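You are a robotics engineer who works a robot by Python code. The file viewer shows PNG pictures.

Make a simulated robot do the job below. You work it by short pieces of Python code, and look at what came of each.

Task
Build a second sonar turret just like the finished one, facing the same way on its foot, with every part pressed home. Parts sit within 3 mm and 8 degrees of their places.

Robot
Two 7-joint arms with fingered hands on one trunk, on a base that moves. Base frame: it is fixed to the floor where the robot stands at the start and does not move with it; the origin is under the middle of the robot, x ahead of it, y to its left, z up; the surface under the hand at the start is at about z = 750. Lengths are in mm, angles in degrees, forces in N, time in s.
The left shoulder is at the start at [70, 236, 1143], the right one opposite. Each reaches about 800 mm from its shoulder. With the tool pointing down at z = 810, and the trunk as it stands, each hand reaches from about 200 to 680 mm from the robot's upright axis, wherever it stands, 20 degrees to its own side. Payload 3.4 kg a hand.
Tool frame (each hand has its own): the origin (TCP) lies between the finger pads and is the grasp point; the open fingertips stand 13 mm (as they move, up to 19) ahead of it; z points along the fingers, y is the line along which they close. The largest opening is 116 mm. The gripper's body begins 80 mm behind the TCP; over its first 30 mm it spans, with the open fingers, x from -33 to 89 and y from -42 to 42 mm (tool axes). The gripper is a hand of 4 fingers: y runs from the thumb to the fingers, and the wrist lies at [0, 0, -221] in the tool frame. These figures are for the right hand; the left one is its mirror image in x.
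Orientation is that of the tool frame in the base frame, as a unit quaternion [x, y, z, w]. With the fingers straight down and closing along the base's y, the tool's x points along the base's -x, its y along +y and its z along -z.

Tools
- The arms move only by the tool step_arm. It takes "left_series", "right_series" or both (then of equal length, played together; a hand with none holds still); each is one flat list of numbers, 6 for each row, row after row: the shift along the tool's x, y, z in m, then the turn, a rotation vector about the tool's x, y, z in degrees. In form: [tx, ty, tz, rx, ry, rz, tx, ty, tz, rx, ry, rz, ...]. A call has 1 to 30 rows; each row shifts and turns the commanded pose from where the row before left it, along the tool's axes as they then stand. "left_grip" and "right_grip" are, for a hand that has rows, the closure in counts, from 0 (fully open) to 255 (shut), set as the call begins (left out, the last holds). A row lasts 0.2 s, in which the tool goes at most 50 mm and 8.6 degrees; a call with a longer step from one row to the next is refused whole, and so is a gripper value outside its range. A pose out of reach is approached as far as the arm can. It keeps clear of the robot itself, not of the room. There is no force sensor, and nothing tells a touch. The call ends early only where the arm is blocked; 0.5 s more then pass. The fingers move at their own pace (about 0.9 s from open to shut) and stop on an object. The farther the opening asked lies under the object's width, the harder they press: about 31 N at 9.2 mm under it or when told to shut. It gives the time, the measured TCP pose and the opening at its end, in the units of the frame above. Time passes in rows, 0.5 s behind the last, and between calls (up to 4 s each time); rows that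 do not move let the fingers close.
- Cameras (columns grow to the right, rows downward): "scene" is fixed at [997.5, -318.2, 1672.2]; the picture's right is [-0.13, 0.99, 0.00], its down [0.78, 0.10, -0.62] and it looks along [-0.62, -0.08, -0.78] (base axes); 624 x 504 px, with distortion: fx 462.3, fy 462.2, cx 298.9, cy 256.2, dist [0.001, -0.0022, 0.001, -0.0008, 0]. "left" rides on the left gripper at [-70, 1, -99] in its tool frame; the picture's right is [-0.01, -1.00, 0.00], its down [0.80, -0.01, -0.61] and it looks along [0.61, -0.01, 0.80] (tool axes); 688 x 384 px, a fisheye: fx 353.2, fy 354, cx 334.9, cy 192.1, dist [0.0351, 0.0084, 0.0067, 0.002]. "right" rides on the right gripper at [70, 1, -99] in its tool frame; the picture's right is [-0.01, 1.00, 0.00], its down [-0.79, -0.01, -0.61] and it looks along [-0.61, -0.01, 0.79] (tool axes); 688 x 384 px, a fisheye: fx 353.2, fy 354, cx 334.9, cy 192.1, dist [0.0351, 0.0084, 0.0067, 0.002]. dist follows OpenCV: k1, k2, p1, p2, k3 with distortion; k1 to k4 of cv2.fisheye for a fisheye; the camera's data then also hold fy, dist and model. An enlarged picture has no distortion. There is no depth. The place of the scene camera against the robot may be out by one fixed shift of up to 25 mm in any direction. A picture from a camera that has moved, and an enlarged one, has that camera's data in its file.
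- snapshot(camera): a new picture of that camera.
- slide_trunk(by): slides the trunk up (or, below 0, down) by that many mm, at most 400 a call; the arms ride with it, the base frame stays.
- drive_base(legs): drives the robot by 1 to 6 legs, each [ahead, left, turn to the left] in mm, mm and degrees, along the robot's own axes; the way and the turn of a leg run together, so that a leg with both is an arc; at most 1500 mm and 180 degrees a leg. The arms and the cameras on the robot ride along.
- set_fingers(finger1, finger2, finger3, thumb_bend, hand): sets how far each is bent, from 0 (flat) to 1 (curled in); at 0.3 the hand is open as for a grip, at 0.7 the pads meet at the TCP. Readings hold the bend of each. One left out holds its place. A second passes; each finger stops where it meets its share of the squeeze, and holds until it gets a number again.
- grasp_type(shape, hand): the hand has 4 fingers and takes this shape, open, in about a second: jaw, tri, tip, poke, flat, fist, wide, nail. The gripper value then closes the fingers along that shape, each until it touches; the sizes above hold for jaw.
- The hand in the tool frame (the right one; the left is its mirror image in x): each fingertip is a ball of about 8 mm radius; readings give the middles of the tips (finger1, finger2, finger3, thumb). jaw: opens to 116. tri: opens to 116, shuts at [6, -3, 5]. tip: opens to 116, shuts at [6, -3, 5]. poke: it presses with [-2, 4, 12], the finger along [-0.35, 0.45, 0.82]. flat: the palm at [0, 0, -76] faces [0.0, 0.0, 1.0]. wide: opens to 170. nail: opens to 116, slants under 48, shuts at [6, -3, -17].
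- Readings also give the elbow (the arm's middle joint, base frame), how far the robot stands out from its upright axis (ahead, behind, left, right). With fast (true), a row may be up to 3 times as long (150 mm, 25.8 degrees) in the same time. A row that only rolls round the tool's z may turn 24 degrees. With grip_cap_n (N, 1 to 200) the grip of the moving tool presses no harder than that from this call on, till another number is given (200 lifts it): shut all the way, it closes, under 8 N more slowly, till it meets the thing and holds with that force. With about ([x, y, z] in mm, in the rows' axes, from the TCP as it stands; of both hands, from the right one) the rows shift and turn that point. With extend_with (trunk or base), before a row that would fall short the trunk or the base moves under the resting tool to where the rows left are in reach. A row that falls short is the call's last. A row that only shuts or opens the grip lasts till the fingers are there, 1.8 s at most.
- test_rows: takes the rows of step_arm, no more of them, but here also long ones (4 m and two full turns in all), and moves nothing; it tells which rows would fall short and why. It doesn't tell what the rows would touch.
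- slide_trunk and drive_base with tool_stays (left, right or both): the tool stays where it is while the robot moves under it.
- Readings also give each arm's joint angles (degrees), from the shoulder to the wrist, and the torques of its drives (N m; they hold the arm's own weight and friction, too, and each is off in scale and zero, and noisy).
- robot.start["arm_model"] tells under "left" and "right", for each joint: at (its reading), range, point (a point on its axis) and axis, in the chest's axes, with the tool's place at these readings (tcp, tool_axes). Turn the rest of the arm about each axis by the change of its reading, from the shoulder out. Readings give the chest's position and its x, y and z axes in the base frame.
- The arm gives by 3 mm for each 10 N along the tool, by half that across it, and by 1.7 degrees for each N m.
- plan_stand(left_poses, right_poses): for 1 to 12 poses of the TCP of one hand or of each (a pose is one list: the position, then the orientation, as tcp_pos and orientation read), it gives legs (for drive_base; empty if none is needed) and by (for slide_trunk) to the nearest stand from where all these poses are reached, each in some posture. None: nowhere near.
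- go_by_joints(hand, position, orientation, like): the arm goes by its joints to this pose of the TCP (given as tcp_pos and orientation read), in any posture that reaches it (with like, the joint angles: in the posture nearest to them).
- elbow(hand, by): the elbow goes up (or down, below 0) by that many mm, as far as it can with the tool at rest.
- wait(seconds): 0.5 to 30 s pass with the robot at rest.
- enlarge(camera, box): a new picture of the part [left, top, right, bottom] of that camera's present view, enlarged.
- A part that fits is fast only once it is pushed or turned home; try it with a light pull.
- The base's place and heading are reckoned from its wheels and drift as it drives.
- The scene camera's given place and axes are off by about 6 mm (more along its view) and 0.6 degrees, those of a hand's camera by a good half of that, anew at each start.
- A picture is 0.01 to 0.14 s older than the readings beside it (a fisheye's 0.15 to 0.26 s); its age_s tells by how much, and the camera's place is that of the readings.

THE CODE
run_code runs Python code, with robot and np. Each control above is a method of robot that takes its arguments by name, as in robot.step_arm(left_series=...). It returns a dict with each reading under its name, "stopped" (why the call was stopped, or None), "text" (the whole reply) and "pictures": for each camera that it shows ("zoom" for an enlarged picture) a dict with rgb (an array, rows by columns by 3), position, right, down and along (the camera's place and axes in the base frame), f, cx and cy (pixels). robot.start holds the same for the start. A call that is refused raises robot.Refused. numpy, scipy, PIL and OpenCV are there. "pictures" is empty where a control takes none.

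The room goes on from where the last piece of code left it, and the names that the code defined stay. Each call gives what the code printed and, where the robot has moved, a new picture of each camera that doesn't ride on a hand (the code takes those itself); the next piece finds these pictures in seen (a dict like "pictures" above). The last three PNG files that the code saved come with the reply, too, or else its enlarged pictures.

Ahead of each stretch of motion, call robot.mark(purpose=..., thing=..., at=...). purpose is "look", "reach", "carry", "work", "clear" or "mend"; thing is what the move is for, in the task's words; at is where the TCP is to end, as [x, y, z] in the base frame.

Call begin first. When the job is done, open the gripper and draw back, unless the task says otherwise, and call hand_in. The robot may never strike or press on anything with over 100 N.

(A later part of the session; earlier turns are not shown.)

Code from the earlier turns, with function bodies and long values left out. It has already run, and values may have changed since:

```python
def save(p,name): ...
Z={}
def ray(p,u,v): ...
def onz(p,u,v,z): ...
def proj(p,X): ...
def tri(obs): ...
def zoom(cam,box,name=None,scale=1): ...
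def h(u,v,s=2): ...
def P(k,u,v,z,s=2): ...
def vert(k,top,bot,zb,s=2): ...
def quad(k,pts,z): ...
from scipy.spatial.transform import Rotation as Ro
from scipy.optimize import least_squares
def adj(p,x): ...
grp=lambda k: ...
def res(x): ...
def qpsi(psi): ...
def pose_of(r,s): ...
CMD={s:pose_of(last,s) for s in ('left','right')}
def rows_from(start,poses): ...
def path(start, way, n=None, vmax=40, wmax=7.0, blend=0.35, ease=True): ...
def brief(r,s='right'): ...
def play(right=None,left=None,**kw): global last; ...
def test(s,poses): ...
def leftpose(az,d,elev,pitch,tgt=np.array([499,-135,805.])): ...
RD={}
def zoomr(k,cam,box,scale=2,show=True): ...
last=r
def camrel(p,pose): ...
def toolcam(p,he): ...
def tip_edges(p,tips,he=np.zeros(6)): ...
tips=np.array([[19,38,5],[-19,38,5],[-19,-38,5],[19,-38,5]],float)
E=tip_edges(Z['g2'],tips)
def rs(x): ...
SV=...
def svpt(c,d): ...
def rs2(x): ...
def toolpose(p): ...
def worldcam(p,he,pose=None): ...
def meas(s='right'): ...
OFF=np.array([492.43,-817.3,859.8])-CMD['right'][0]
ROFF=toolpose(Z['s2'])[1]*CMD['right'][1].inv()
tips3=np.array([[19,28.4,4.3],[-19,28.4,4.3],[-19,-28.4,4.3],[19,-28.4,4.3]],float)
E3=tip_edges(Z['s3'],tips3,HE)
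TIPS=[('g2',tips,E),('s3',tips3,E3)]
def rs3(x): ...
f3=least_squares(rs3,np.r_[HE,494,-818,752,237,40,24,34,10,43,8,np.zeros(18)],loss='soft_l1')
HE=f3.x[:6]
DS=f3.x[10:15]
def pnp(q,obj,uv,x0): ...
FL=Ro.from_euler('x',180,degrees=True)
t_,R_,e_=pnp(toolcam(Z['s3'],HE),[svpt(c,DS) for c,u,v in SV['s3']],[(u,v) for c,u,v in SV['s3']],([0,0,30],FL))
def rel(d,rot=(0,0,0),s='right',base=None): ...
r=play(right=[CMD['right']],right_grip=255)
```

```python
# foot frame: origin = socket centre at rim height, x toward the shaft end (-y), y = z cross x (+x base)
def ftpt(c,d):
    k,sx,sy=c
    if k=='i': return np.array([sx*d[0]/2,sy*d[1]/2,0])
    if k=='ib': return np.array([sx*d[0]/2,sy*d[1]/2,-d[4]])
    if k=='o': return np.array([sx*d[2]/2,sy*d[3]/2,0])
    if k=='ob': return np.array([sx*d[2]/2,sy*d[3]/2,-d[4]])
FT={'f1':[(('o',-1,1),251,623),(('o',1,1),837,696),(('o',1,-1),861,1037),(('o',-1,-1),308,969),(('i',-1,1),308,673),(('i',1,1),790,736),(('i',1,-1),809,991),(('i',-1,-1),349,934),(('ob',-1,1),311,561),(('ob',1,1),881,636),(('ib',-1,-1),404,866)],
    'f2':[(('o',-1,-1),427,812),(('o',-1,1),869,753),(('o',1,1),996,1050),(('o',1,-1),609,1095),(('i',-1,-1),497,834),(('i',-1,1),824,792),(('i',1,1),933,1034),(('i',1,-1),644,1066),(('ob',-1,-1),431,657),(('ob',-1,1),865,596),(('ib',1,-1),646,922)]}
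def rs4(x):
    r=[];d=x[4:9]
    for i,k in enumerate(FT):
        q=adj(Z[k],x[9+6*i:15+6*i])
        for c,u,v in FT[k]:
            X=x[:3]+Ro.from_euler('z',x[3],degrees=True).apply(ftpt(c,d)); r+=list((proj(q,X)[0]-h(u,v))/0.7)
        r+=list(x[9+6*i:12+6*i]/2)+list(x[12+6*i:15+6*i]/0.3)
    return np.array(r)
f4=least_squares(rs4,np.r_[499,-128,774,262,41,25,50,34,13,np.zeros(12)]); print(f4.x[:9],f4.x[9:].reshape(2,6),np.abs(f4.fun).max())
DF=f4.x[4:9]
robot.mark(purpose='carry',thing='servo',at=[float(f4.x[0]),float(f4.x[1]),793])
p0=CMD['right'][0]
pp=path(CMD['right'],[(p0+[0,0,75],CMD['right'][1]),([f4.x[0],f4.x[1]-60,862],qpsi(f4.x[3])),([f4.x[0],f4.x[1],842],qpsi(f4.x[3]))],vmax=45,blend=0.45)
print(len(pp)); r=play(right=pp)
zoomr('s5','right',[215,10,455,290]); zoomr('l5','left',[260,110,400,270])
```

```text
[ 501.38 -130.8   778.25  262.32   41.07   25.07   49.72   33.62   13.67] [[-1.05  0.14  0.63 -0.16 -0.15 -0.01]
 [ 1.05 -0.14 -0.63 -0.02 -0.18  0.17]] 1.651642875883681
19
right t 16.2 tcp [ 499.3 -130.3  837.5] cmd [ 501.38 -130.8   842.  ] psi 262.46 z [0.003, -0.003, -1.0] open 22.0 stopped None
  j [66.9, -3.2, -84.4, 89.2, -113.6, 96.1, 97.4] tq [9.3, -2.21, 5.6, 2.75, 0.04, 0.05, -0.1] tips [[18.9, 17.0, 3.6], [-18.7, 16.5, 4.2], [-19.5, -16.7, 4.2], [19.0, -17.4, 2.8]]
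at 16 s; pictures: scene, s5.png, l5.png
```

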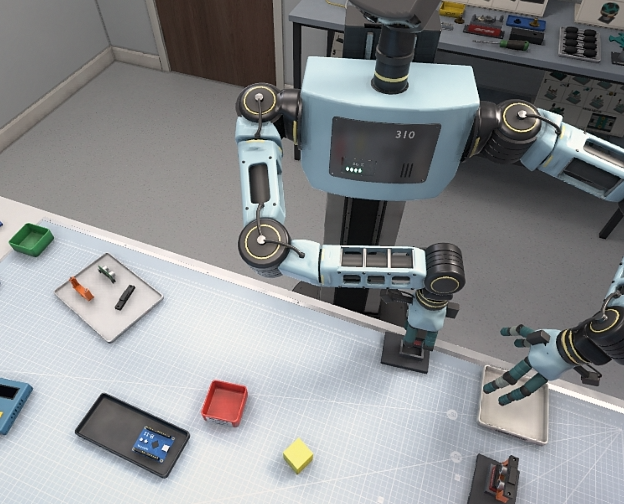

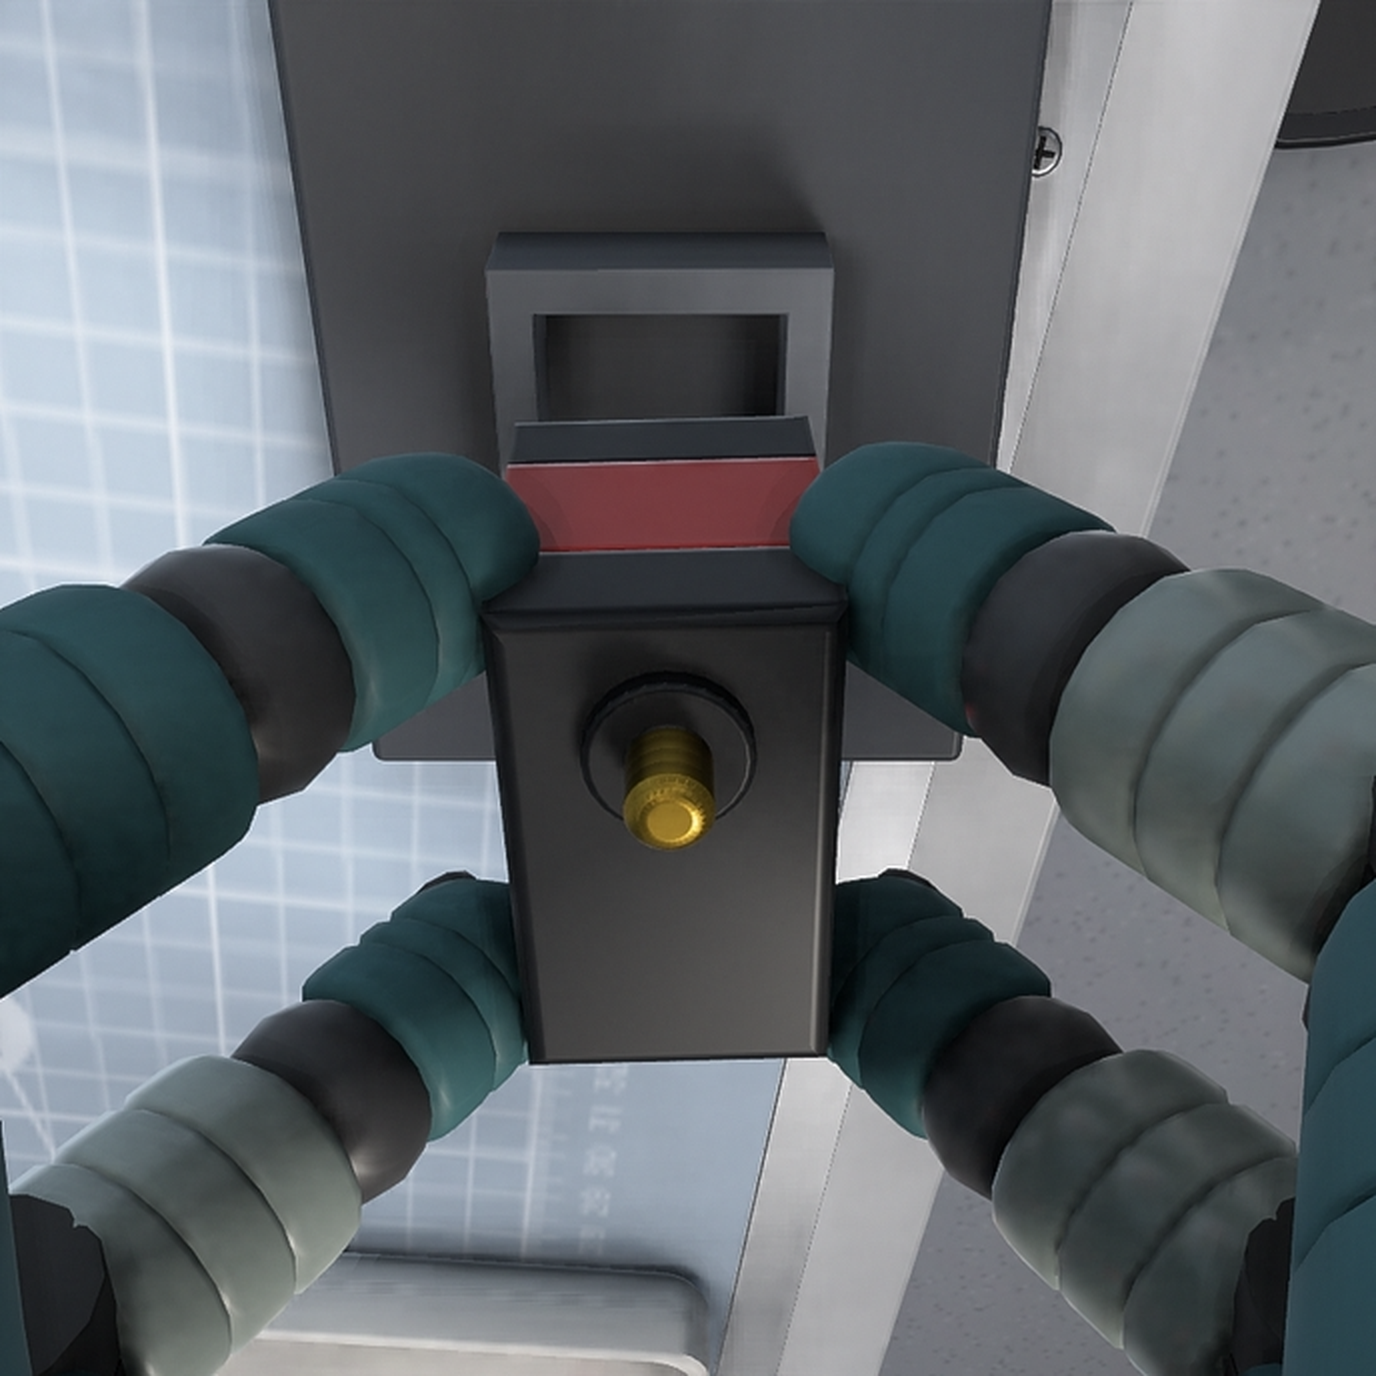

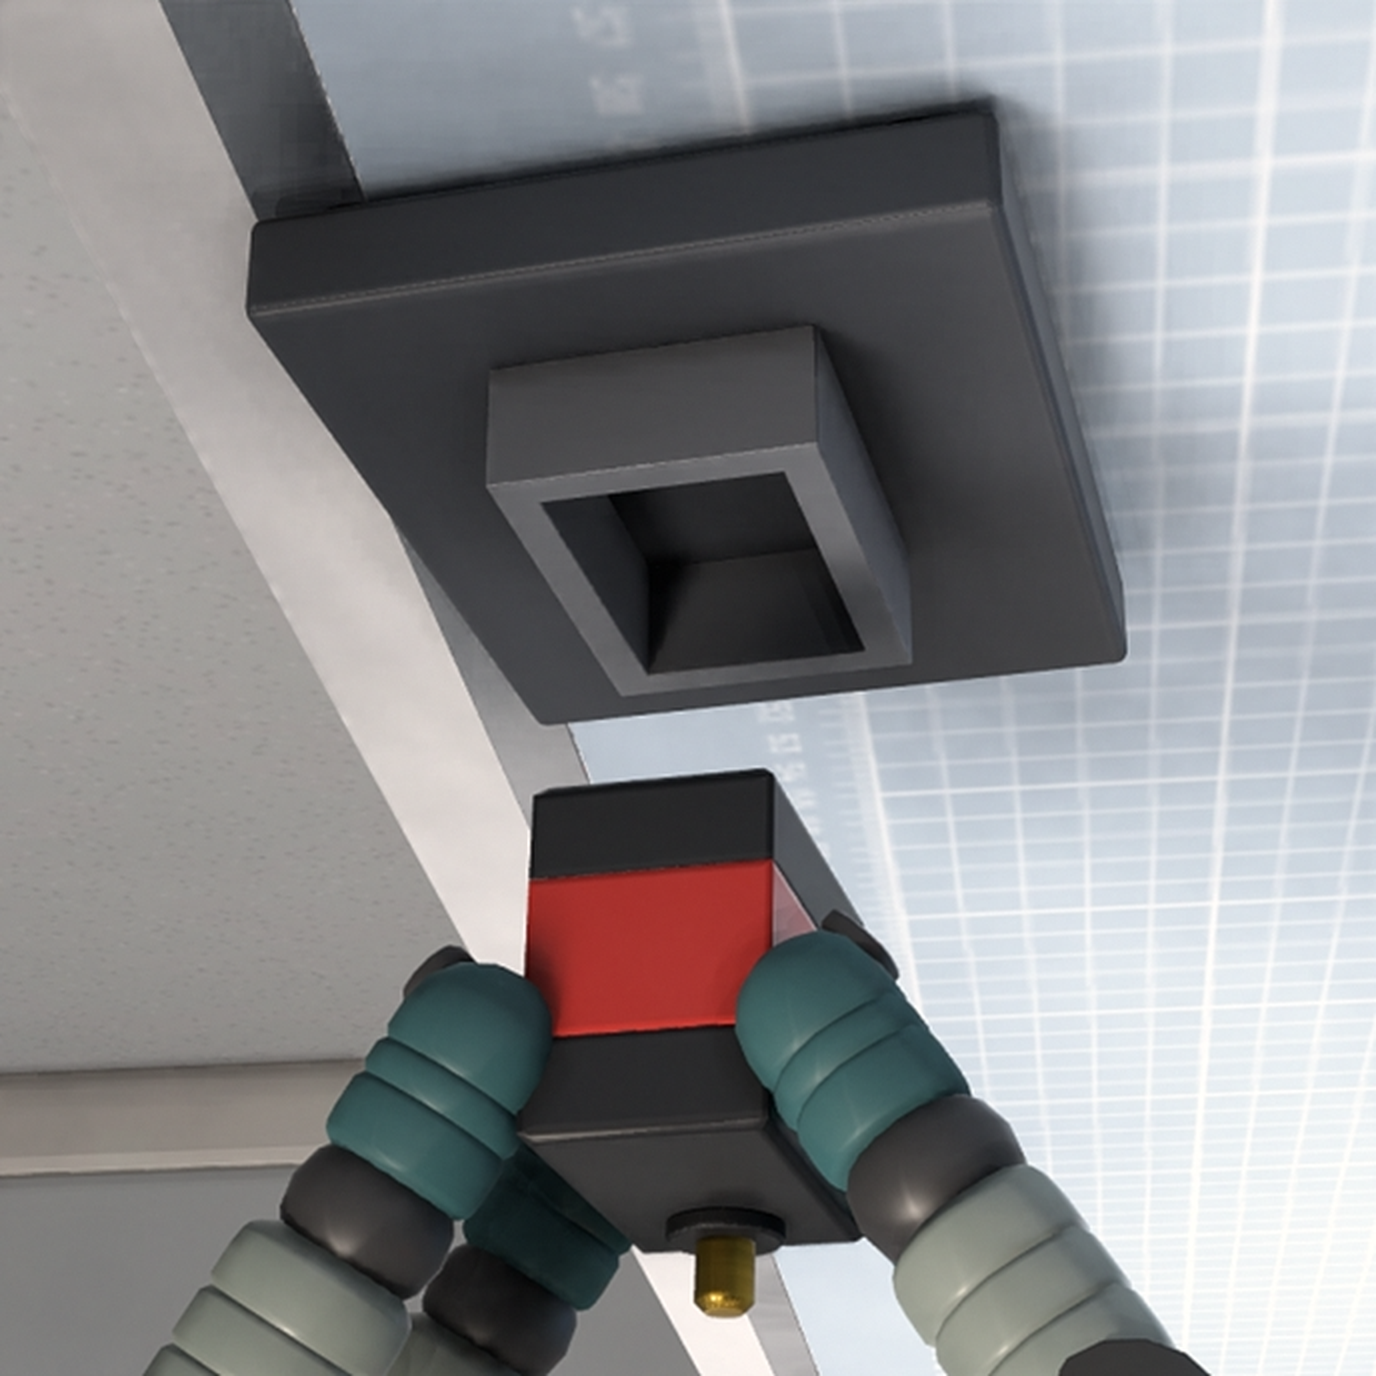

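```python
FOOT=(f4.x[:3].copy(),Ro.from_euler('z',f4.x[3],degrees=True))
def infoot(q):
    t,R=FOOT; q=dict(q); q['position']=R.inv().apply(q['position']-t)
    for k in ('right','down','along'): q[k]=R.inv().apply(q[k])
    return q
def cam0(k):
    return infoot(worldcam(Z[k],HE) if RD.get(k,('scene',))[0]=='right' else Z[k])
def resid(q,pose,obs):
    r=[]
    for X,u,v in obs:
        X=np.array(X,float); W=X if pose is None else pose[0]+pose[1].apply(X)
        pp=proj(q,W); m=np.array(h(u,v))
        if X.ndim==1: r+=list(pp[0]-m)
        else:
            d=pp[1]-pp[0]; d/=np.linalg.norm(d); r.append(d[0]*(m-pp[0])[1]-d[1]*(m-pp[0])[0])
    return r
def solve(views,p0,verbose=True,rotsd=0.4,partrot=3.0):
    # views: {key:(fixed obs in foot frame, held part obs)}; returns part pose and right tool pose in the foot frame
    ks=list(views); Q=[cam0(k) for k in ks]
    def F(x):
        pose=(x[:3],Ro.from_rotvec(x[3:6],degrees=True)); r=[]
        for i,k in enumerate(ks):
            q=adj(Q[i],x[6+6*i:12+6*i]); r+=resid(q,None,views[k][0])+resid(q,pose,views[k][1])
        r=list(np.array(r)/0.6)
        for i in range(len(ks)): r+=list(x[6+6*i:9+6*i]/4)+list(x[9+6*i:12+6*i]/rotsd)
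        return np.r_[r,x[3:6]/partrot]
    f=least_squares(F,np.r_[p0,0,0,0,np.zeros(6*len(ks))],loss='soft_l1',f_scale=1.5)
    sd=np.sqrt(np.diag(np.linalg.inv(f.jac.T@f.jac)))
    cams={k:adj(Q[i],f.x[6+6*i:12+6*i]) for i,k in enumerate(ks)}
    if verbose:
        print('part pos',f.x[:3],'rot',f.x[3:6],'sd',sd[:6]); print(' cam adj',f.x[6:].reshape(-1,6)); print(' res px',np.round(f.fun[:-3-6*len(ks)]*0.6,1))
    return (f.x[:3],Ro.from_rotvec(f.x[3:6],degrees=True)),cams
def tool_from_cam(q):
    c=toolcam(q,HE); A=np.array([q['right'],q['down'],q['along']]); B=np.array([c['right'],c['down'],c['along']])
    R=Ro.from_matrix(A.T@B); return q['position']-R.apply(c['position']),R
F_=lambda *c:ftpt(c,DF); S_=lambda *c:svpt(c if len(c)==3 else c[0],DS)
V5={'s5':([(F_('o',1,1),486,268),(F_('o',1,-1),834,268),(F_('i',1,1),533,314),(F_('i',1,-1),788,314),(F_('ob',1,1),499,233),(F_('ob',1,-1),825,233),([F_('o',1,1),F_('o',-1,1)],499,460),([F_('o',1,-1),F_('o',-1,-1)],827,460)],
          [(S_(1,1,0),515,423),(S_(1,-1,0),807,417),(S_(1,1,1),482,610),(S_(1,-1,1),847,603),(S_(-1,-1,1),828,1056),(S_(-1,1,1),530,1064),(S_('sh'),669,821)]),
    'l5':([(F_('o',-1,-1),487,485),(F_('o',-1,1),817,442),(F_('o',1,1),912,663),(F_('o',1,-1),622,696),(F_('i',-1,-1),540,502),(F_('i',-1,1),784,472),(F_('i',1,1),865,651),(F_('i',1,-1),649,675),(F_('ob',-1,-1),490,370),(F_('ob',-1,1),814,324)],
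          [(S_(-1,-1,0),533,794),(S_(-1,1,0),773,768),(S_(-1,-1,1),517,1136),(S_(-1,1,1),768,1120),(S_(1,1,1),862,1240),(S_('sh'),725,1312)])}
part,cams=solve(V5,[0,0,30])
solve({'s5':V5['s5']},[0,0,30]); solve({'l5':V5['l5']},[0,0,30])
T=tool_from_cam(cams['s5']); print(T[0],(T[1]*FL.inv()).as_rotvec(degrees=True))
print(toolpose(Z['s5'])[0])
```

```text
part pos [ 1.41 -0.99 31.47] rot [ 1.28 -0.51  0.93] sd [0.15 0.12 0.19 0.18 0.25 0.14]
 cam adj [[ 0.75 -0.39  0.38  0.01 -0.1   0.28]
 [ 2.44  0.5  -0.97  0.17 -0.08  0.17]]
 res px [-0.2  0.3  0.2 -0.1 -0.2  0.3  0.2  0.1  0.3 -0.2 -0.  -0.6  0.6 -1.2  0.5  0.5  0.  -0.3 -0.8  1.1  0.6 -0.2 -0.5  0.1 -0.2  0.1  0.3 -1.  -0.6
  0.7  0.1  0.8  0.   0.1 -0.1 -0.1  0.  -0.1  0.  -0.6  0.9 -0.1 -0.5  0.3 -0.1 -0.7  0.3 -0.1  0.3  0.8 -0.1  2.9 -0.3 -1.   0.2 -0.9  0.8 -2.3
 -0.7  1.2]
part pos [ 1.27 -0.96 31.19] rot [ 1.23 -0.78  0.98] sd [0.27 0.2  0.54 0.32 0.35 0.22]
 cam adj [[ 0.16 -0.21  0.32 -0.04 -0.29  0.32]]
 res px [-0.3  0.2  0.3 -0.1 -0.2  0.3  0.3  0.1  0.2 -0.1  0.1 -0.4  0.4 -1.1  0.5  0.3 -0.  -0.4 -0.9  1.3  0.5 -0.1 -0.5  0.  -0.2  0.   0.3 -0.8]
part pos [-0.82 -0.49 32.34] rot [ 1.3  -0.01  0.74] sd [1.   0.3  0.5  0.28 0.43 0.33]
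 cam adj [[1.9  0.77 0.2  0.21 0.05 0.14]]
 res px [-0.2  0.6 -0.2  0.7 -0.2  0.1  0.1 -0.1  0.3 -0.1 -0.2 -0.7  0.7 -0.2 -0.4  0.3  0.3 -0.5  0.   0.1 -0.2  0.   0.1  2.2 -0.6 -0.5  0.7 -0.3  0.9
 -2.7 -0.7  1.2]
[ 1.34 -1.94 59.7 ] [ 0.33 -0.2   0.44]
[ 500.09 -131.05  837.68]
at 16 s; pictures: none, as the robot has not moved
```

```python
def mul(a,b): return (a[0]+a[1].apply(b[0]),a[1]*b[1])
def inv(a): return (-a[1].inv().apply(a[0]),a[1].inv())
I3=Ro.identity()
def goal(part,T,target):
    D=mul(target,inv(part)); return mul(CMD['right'],mul(inv(T),mul(D,T)))
g=goal(part,T,(np.array([0,0,3.]),I3))
r=play(right=path(CMD['right'],[g],n=4))
zoomr('s6','right',[255,40,415,200]); zoomr('l6','left',[280,135,380,235])
```

```text
right t 17.3 tcp [ 502.3 -128.5  811.6] cmd [ 503.   -129.75  813.54] psi 261.40 z [-0.012, 0.008, -1.0] open 22.0 stopped None
  j [64.6, -3.1, -86.2, 86.3, -115.0, 92.6, 96.2] tq [9.32, -2.47, 5.56, 2.76, 0.02, 0.0, -0.07] tips [[18.9, 17.0, 3.6], [-18.7, 16.5, 4.2], [-19.5, -16.7, 4.2], [19.0, -17.4, 2.8]]
at 17 s; pictures: scene, s6.png, l6.png
```

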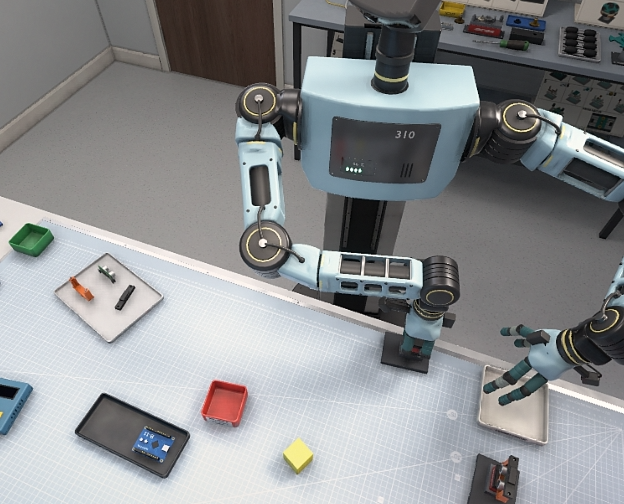

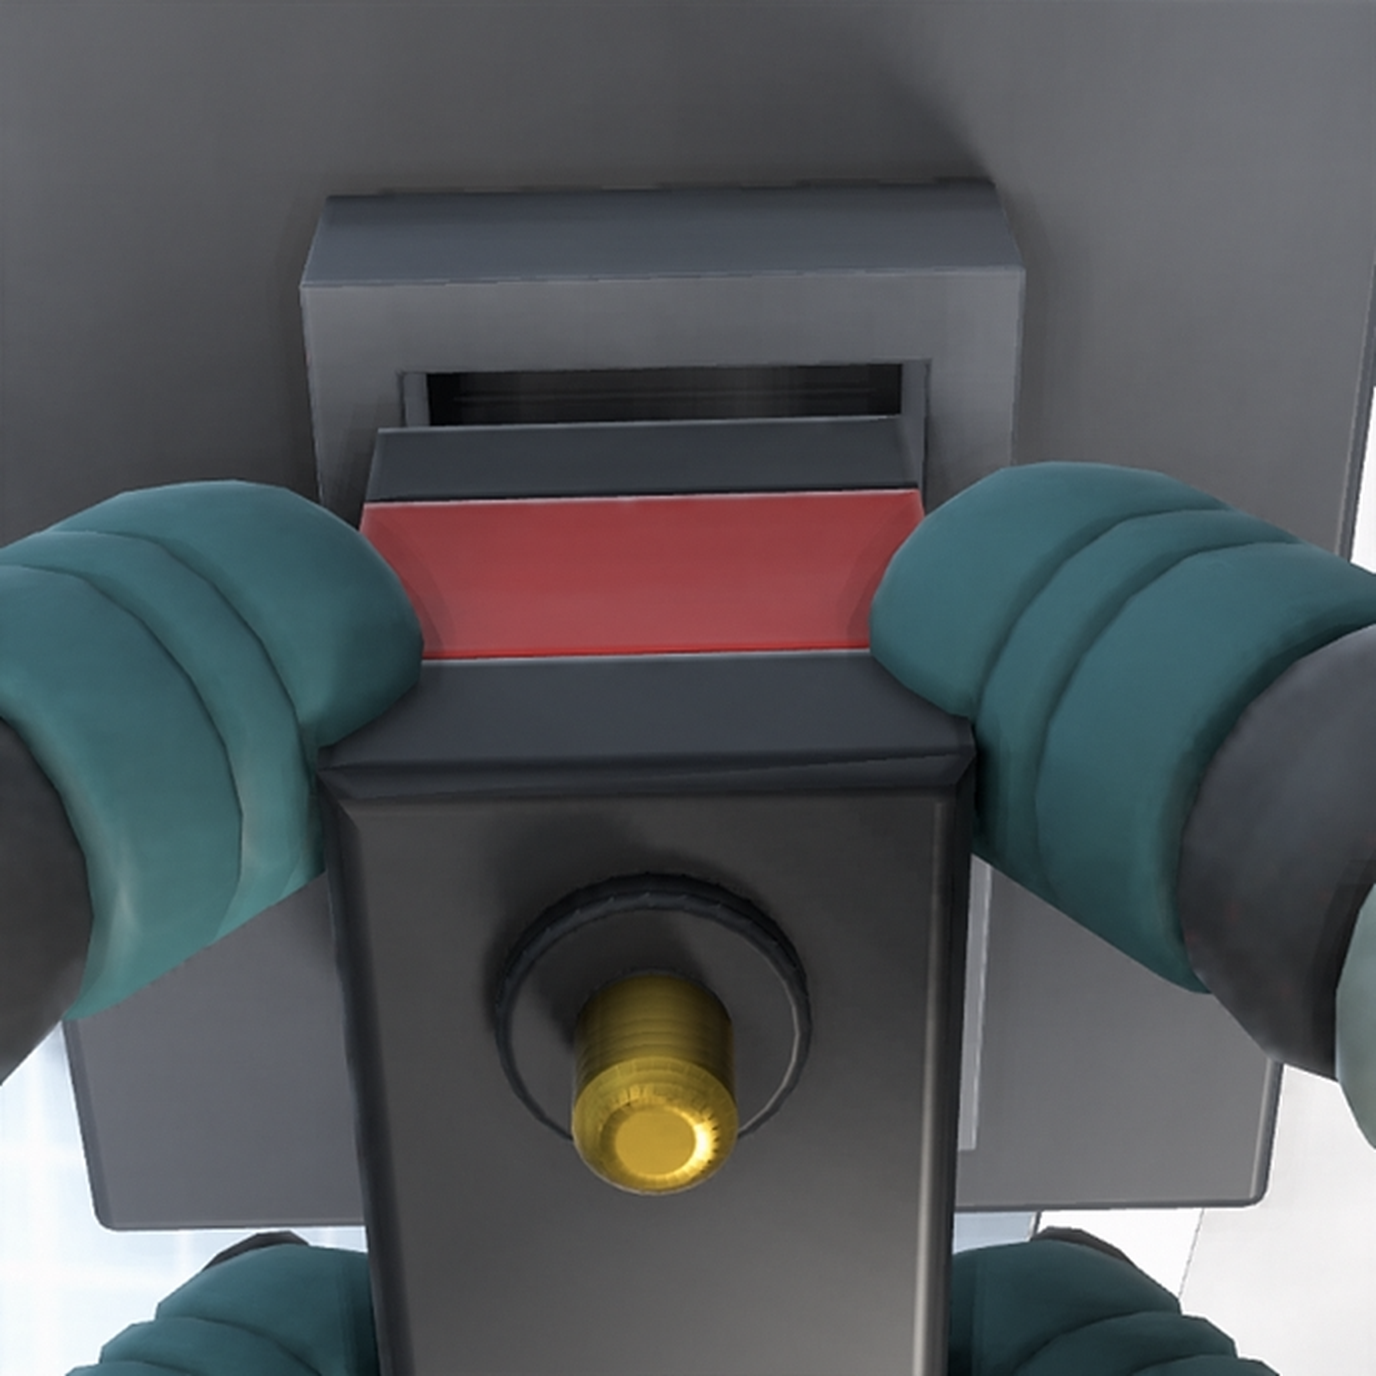

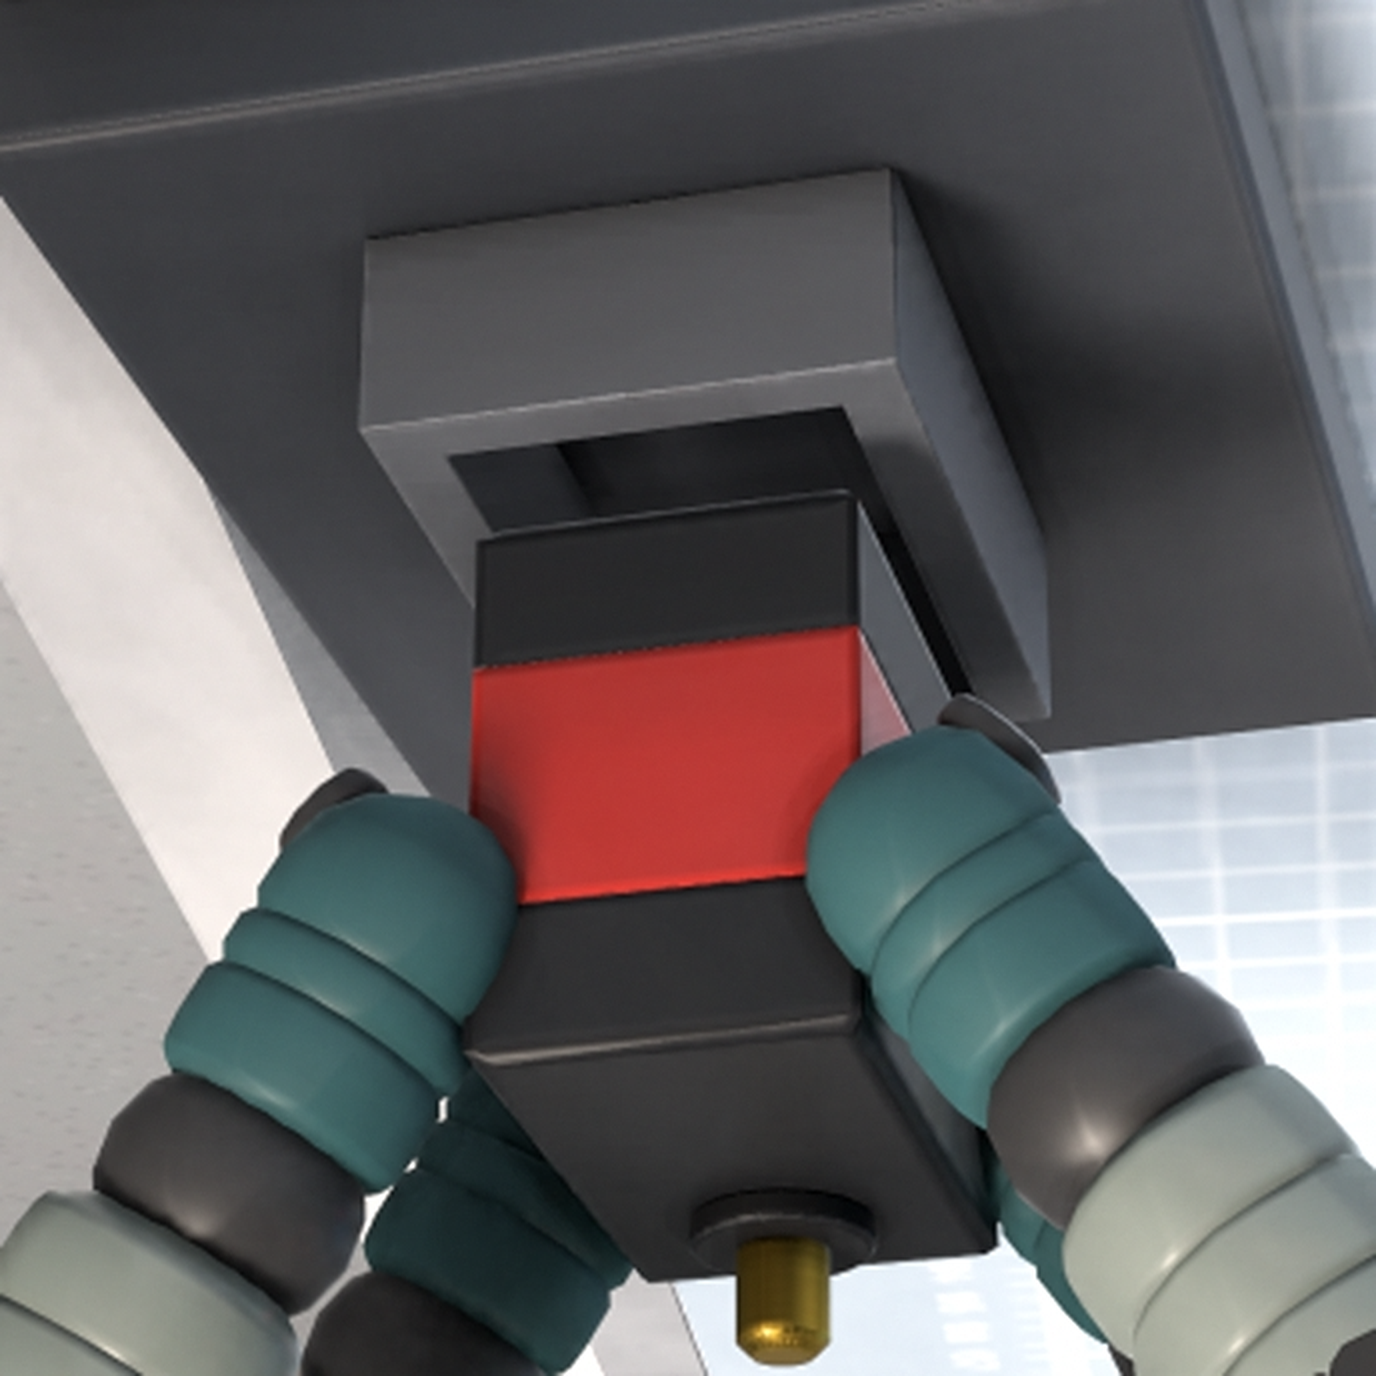

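```python
V6={'s6':([(F_('o',1,1),300,287),(F_('o',1,-1),1025,268),(F_('i',1,1),398,373),(F_('i',1,-1),932,359),(F_('ob',1,1),328,197),(F_('ob',1,-1),995,183),([F_('o',1,1),F_('o',-1,1)],320,498),(F_('o',-1,-1),975,1150)],
          [(S_(1,1,0),377,430),(S_(1,-1,0),903,416),(S_(1,1,1),317,769),(S_(1,-1,1),974,751),([S_(1,-1,1),S_(-1,-1,1)],947,1370),([S_(1,1,1),S_(-1,1,1)],380,1370),(S_('sh'),655,1141)]),
    'l6':([(F_('o',-1,-1),361,430),(F_('o',-1,1),895,357),(F_('o',1,1),1050,716),(F_('i',-1,-1),447,456),(F_('i',-1,1),843,406),(F_('ob',-1,-1),366,240),(F_('ob',-1,1),890,167)],
          [(S_(-1,-1,0),477,538),(S_(-1,1,0),857,490),(S_(-1,-1,1),464,1058),(S_(-1,1,1),856,1028),(S_(1,1,1),996,1249),(S_(1,-1,1),648,1283),(S_('sh'),783,1354)])}
part,cams=solve(V6,[0,0,3])
T=tool_from_cam(cams['s6']); print(T[0],(T[1]*FL.inv()).as_rotvec(degrees=True))
print('part in tool',mul(inv(T),part)[0])
```

```text
part pos [0.39 1.16 6.19] rot [ 0.37 -0.1   0.16] sd [0.06 0.06 0.1  0.14 0.16 0.1 ]
 cam adj [[ 3.12  0.84  2.49  0.09  0.12  0.53]
 [ 1.89  1.31 -0.42  0.19 -0.04  0.02]]
 res px [-0.1 -2.   0.1 -0.2  0.7  0.5 -1.2  1.8 -1.2 -0.5  0.2 -0.6  0.5  0.7  2.4  0.7 -0.  -1.7  0.1 -0.5  0.3  0.2  0.4 -0.7  0.9  0.3 -0.7 -0.7  0.2
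  0.1  1.6  0.5 -0.   0.2 -0.3 -0.6 -0.8  0.  -0.1  0.6 -0.3  0.5  4.5 -1.2  5.9 -0.4 -0.3  1.7 -4.3  0.7 -0.2 -2.7 -2.2 -0.   4.1]
[ 0.61  0.62 34.6 ] [-0.69  0.38 -0.34]
part in tool [-0.03 -0.88 28.4 ]
at 17 s; pictures: none, as the robot has not moved
```

```python
g1=goal(part,T,(np.array([0,0,3.5]),I3)); g2=goal(part,T,(np.array([0,0,1.]),I3)); g3=goal(part,T,(np.array([0,0,-3.]),I3))
r=play(right=[g1,g2,g3])
zoomr('s7','right',[255,40,415,200]); zoomr('l7','left',[280,135,380,235])
```

```text
right t 18.4 tcp [ 500.4 -129.6  802.1] cmd [ 501.99 -129.24  804.36] psi 261.48 z [-0.023, 0.014, -1.0] open 22.1 stopped None
  j [63.8, -3.1, -86.7, 85.5, -115.2, 91.5, 95.7] tq [9.13, -3.05, 5.38, 2.62, 0.16, 0.01, -0.11] tips [[18.9, 17.0, 3.6], [-18.7, 16.5, 4.2], [-19.5, -16.7, 4.2], [19.0, -17.4, 2.8]]
at 18 s; pictures: scene, s7.png, l7.png
```

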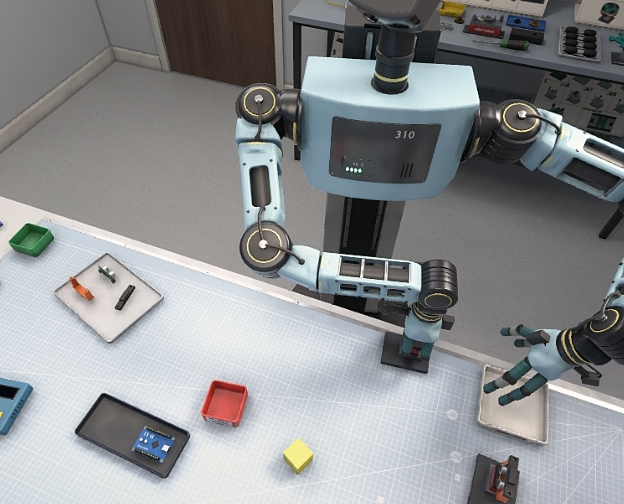

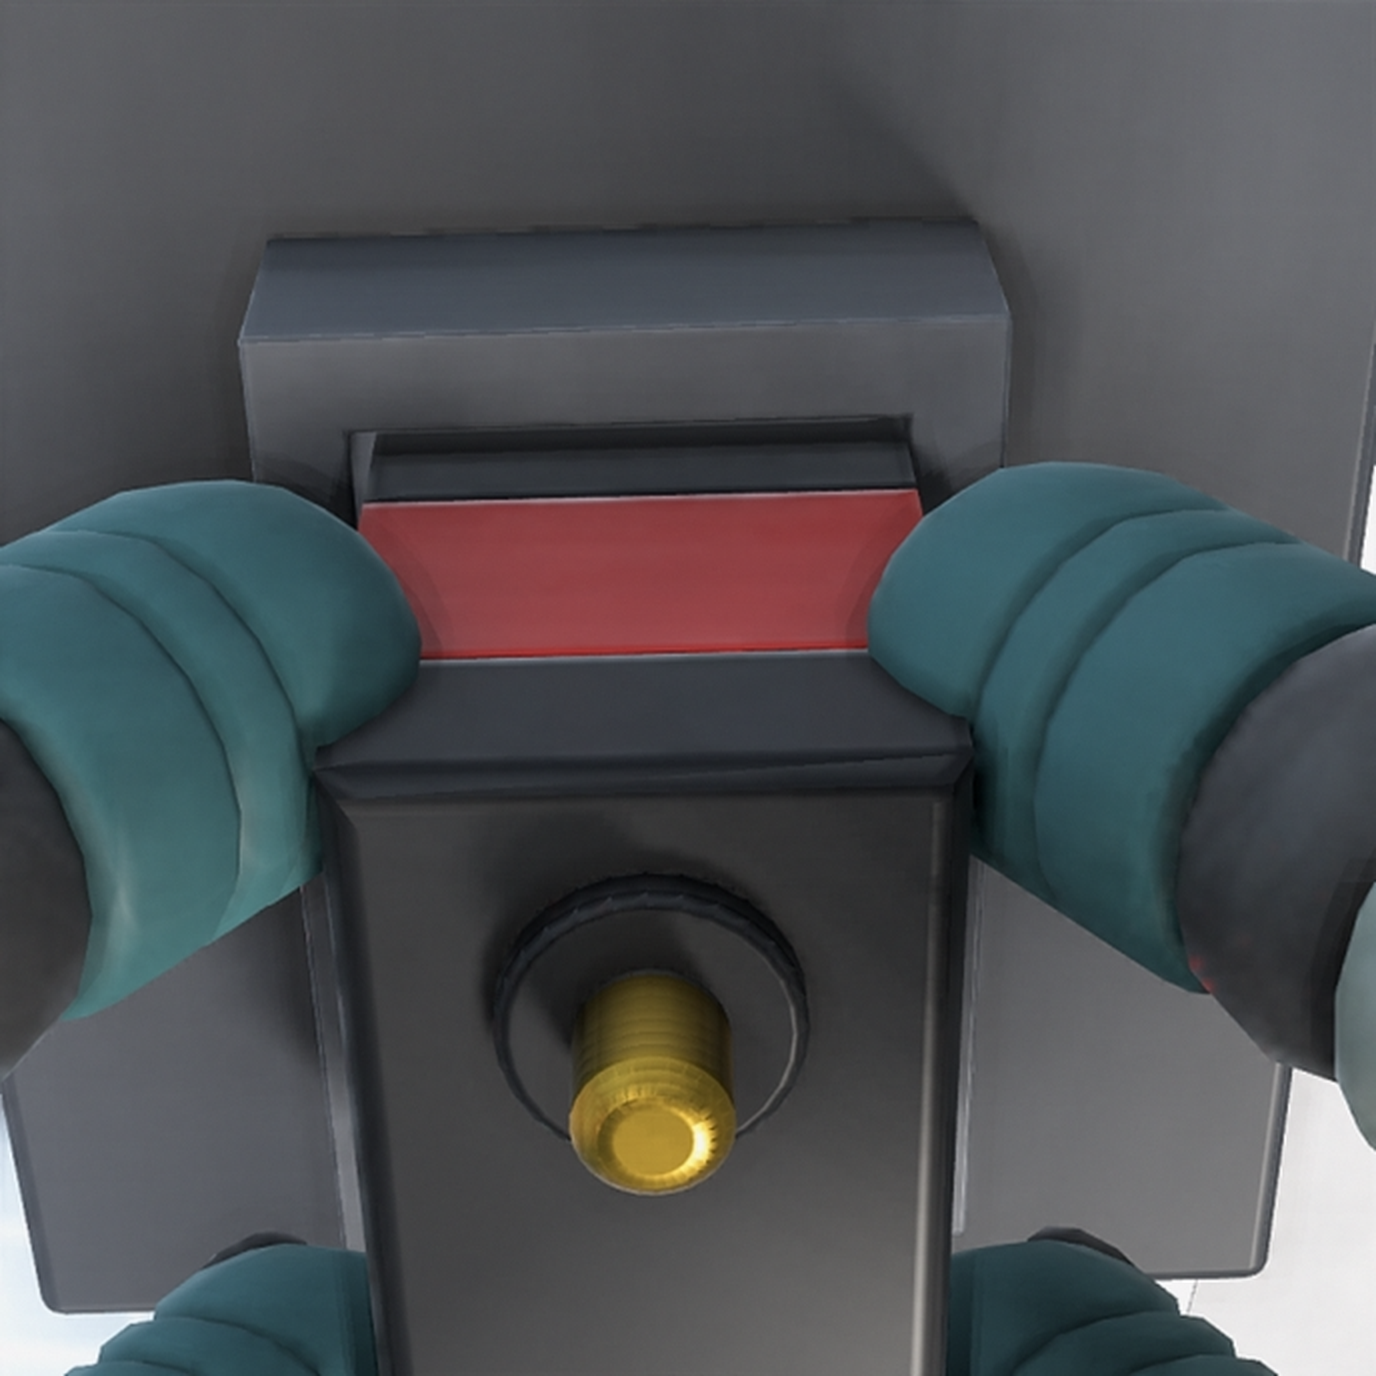

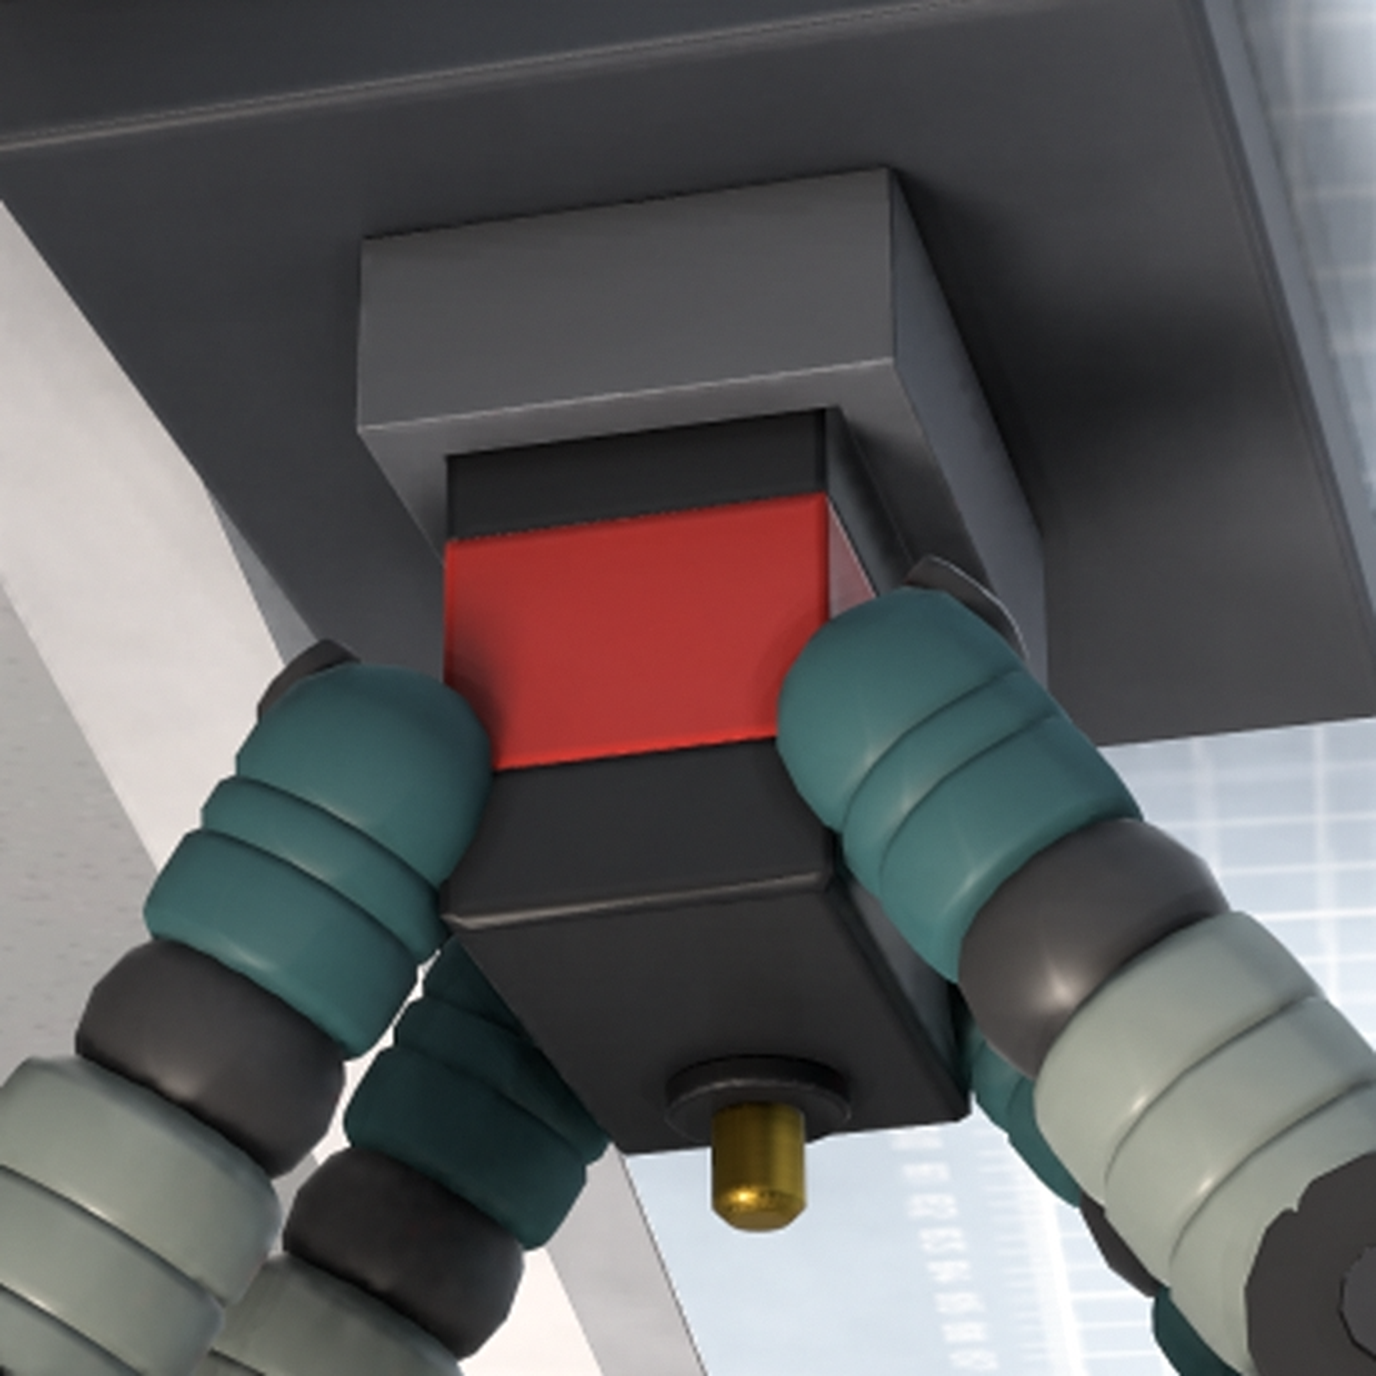

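```python
robot.mark(purpose='work',thing='servo',at=[502,-129,791])
def at(z,x=0,y=0,rot=(0,0,0)): 
    D=mul((np.array([x,y,z],float),Ro.from_rotvec(rot,degrees=True)),inv(part)); return mul(BASE,mul(inv(T),mul(D,T)))
BASE=mul(g3,inv(mul(inv(T),mul(mul((np.array([0,0,-3.]),I3),inv(part)),T))))
r=play(right=[at(z,0,0.4) for z in (-6,-9.5,-12.5,-15,-17,-19)])
zoomr('s8','right',[255,40,415,200]); zoomr('l8','left',[280,135,380,235])
```

```text
right t 19.9 tcp [ 500.8 -126.5  793.2] cmd [ 502.23 -129.23  788.35] psi 261.39 z [-0.022, 0.016, -1.0] open 22.5 stopped None
  j [63.1, -3.2, -87.5, 84.5, -115.9, 90.3, 95.1] tq [4.39, -0.78, -0.01, -0.33, 0.2, 0.03, -0.14] tips [[18.9, 17.0, 3.6], [-18.7, 16.5, 4.2], [-19.5, -16.7, 4.2], [19.0, -17.4, 2.8]]
at 20 s; pictures: scene, s8.png, l8.png
```

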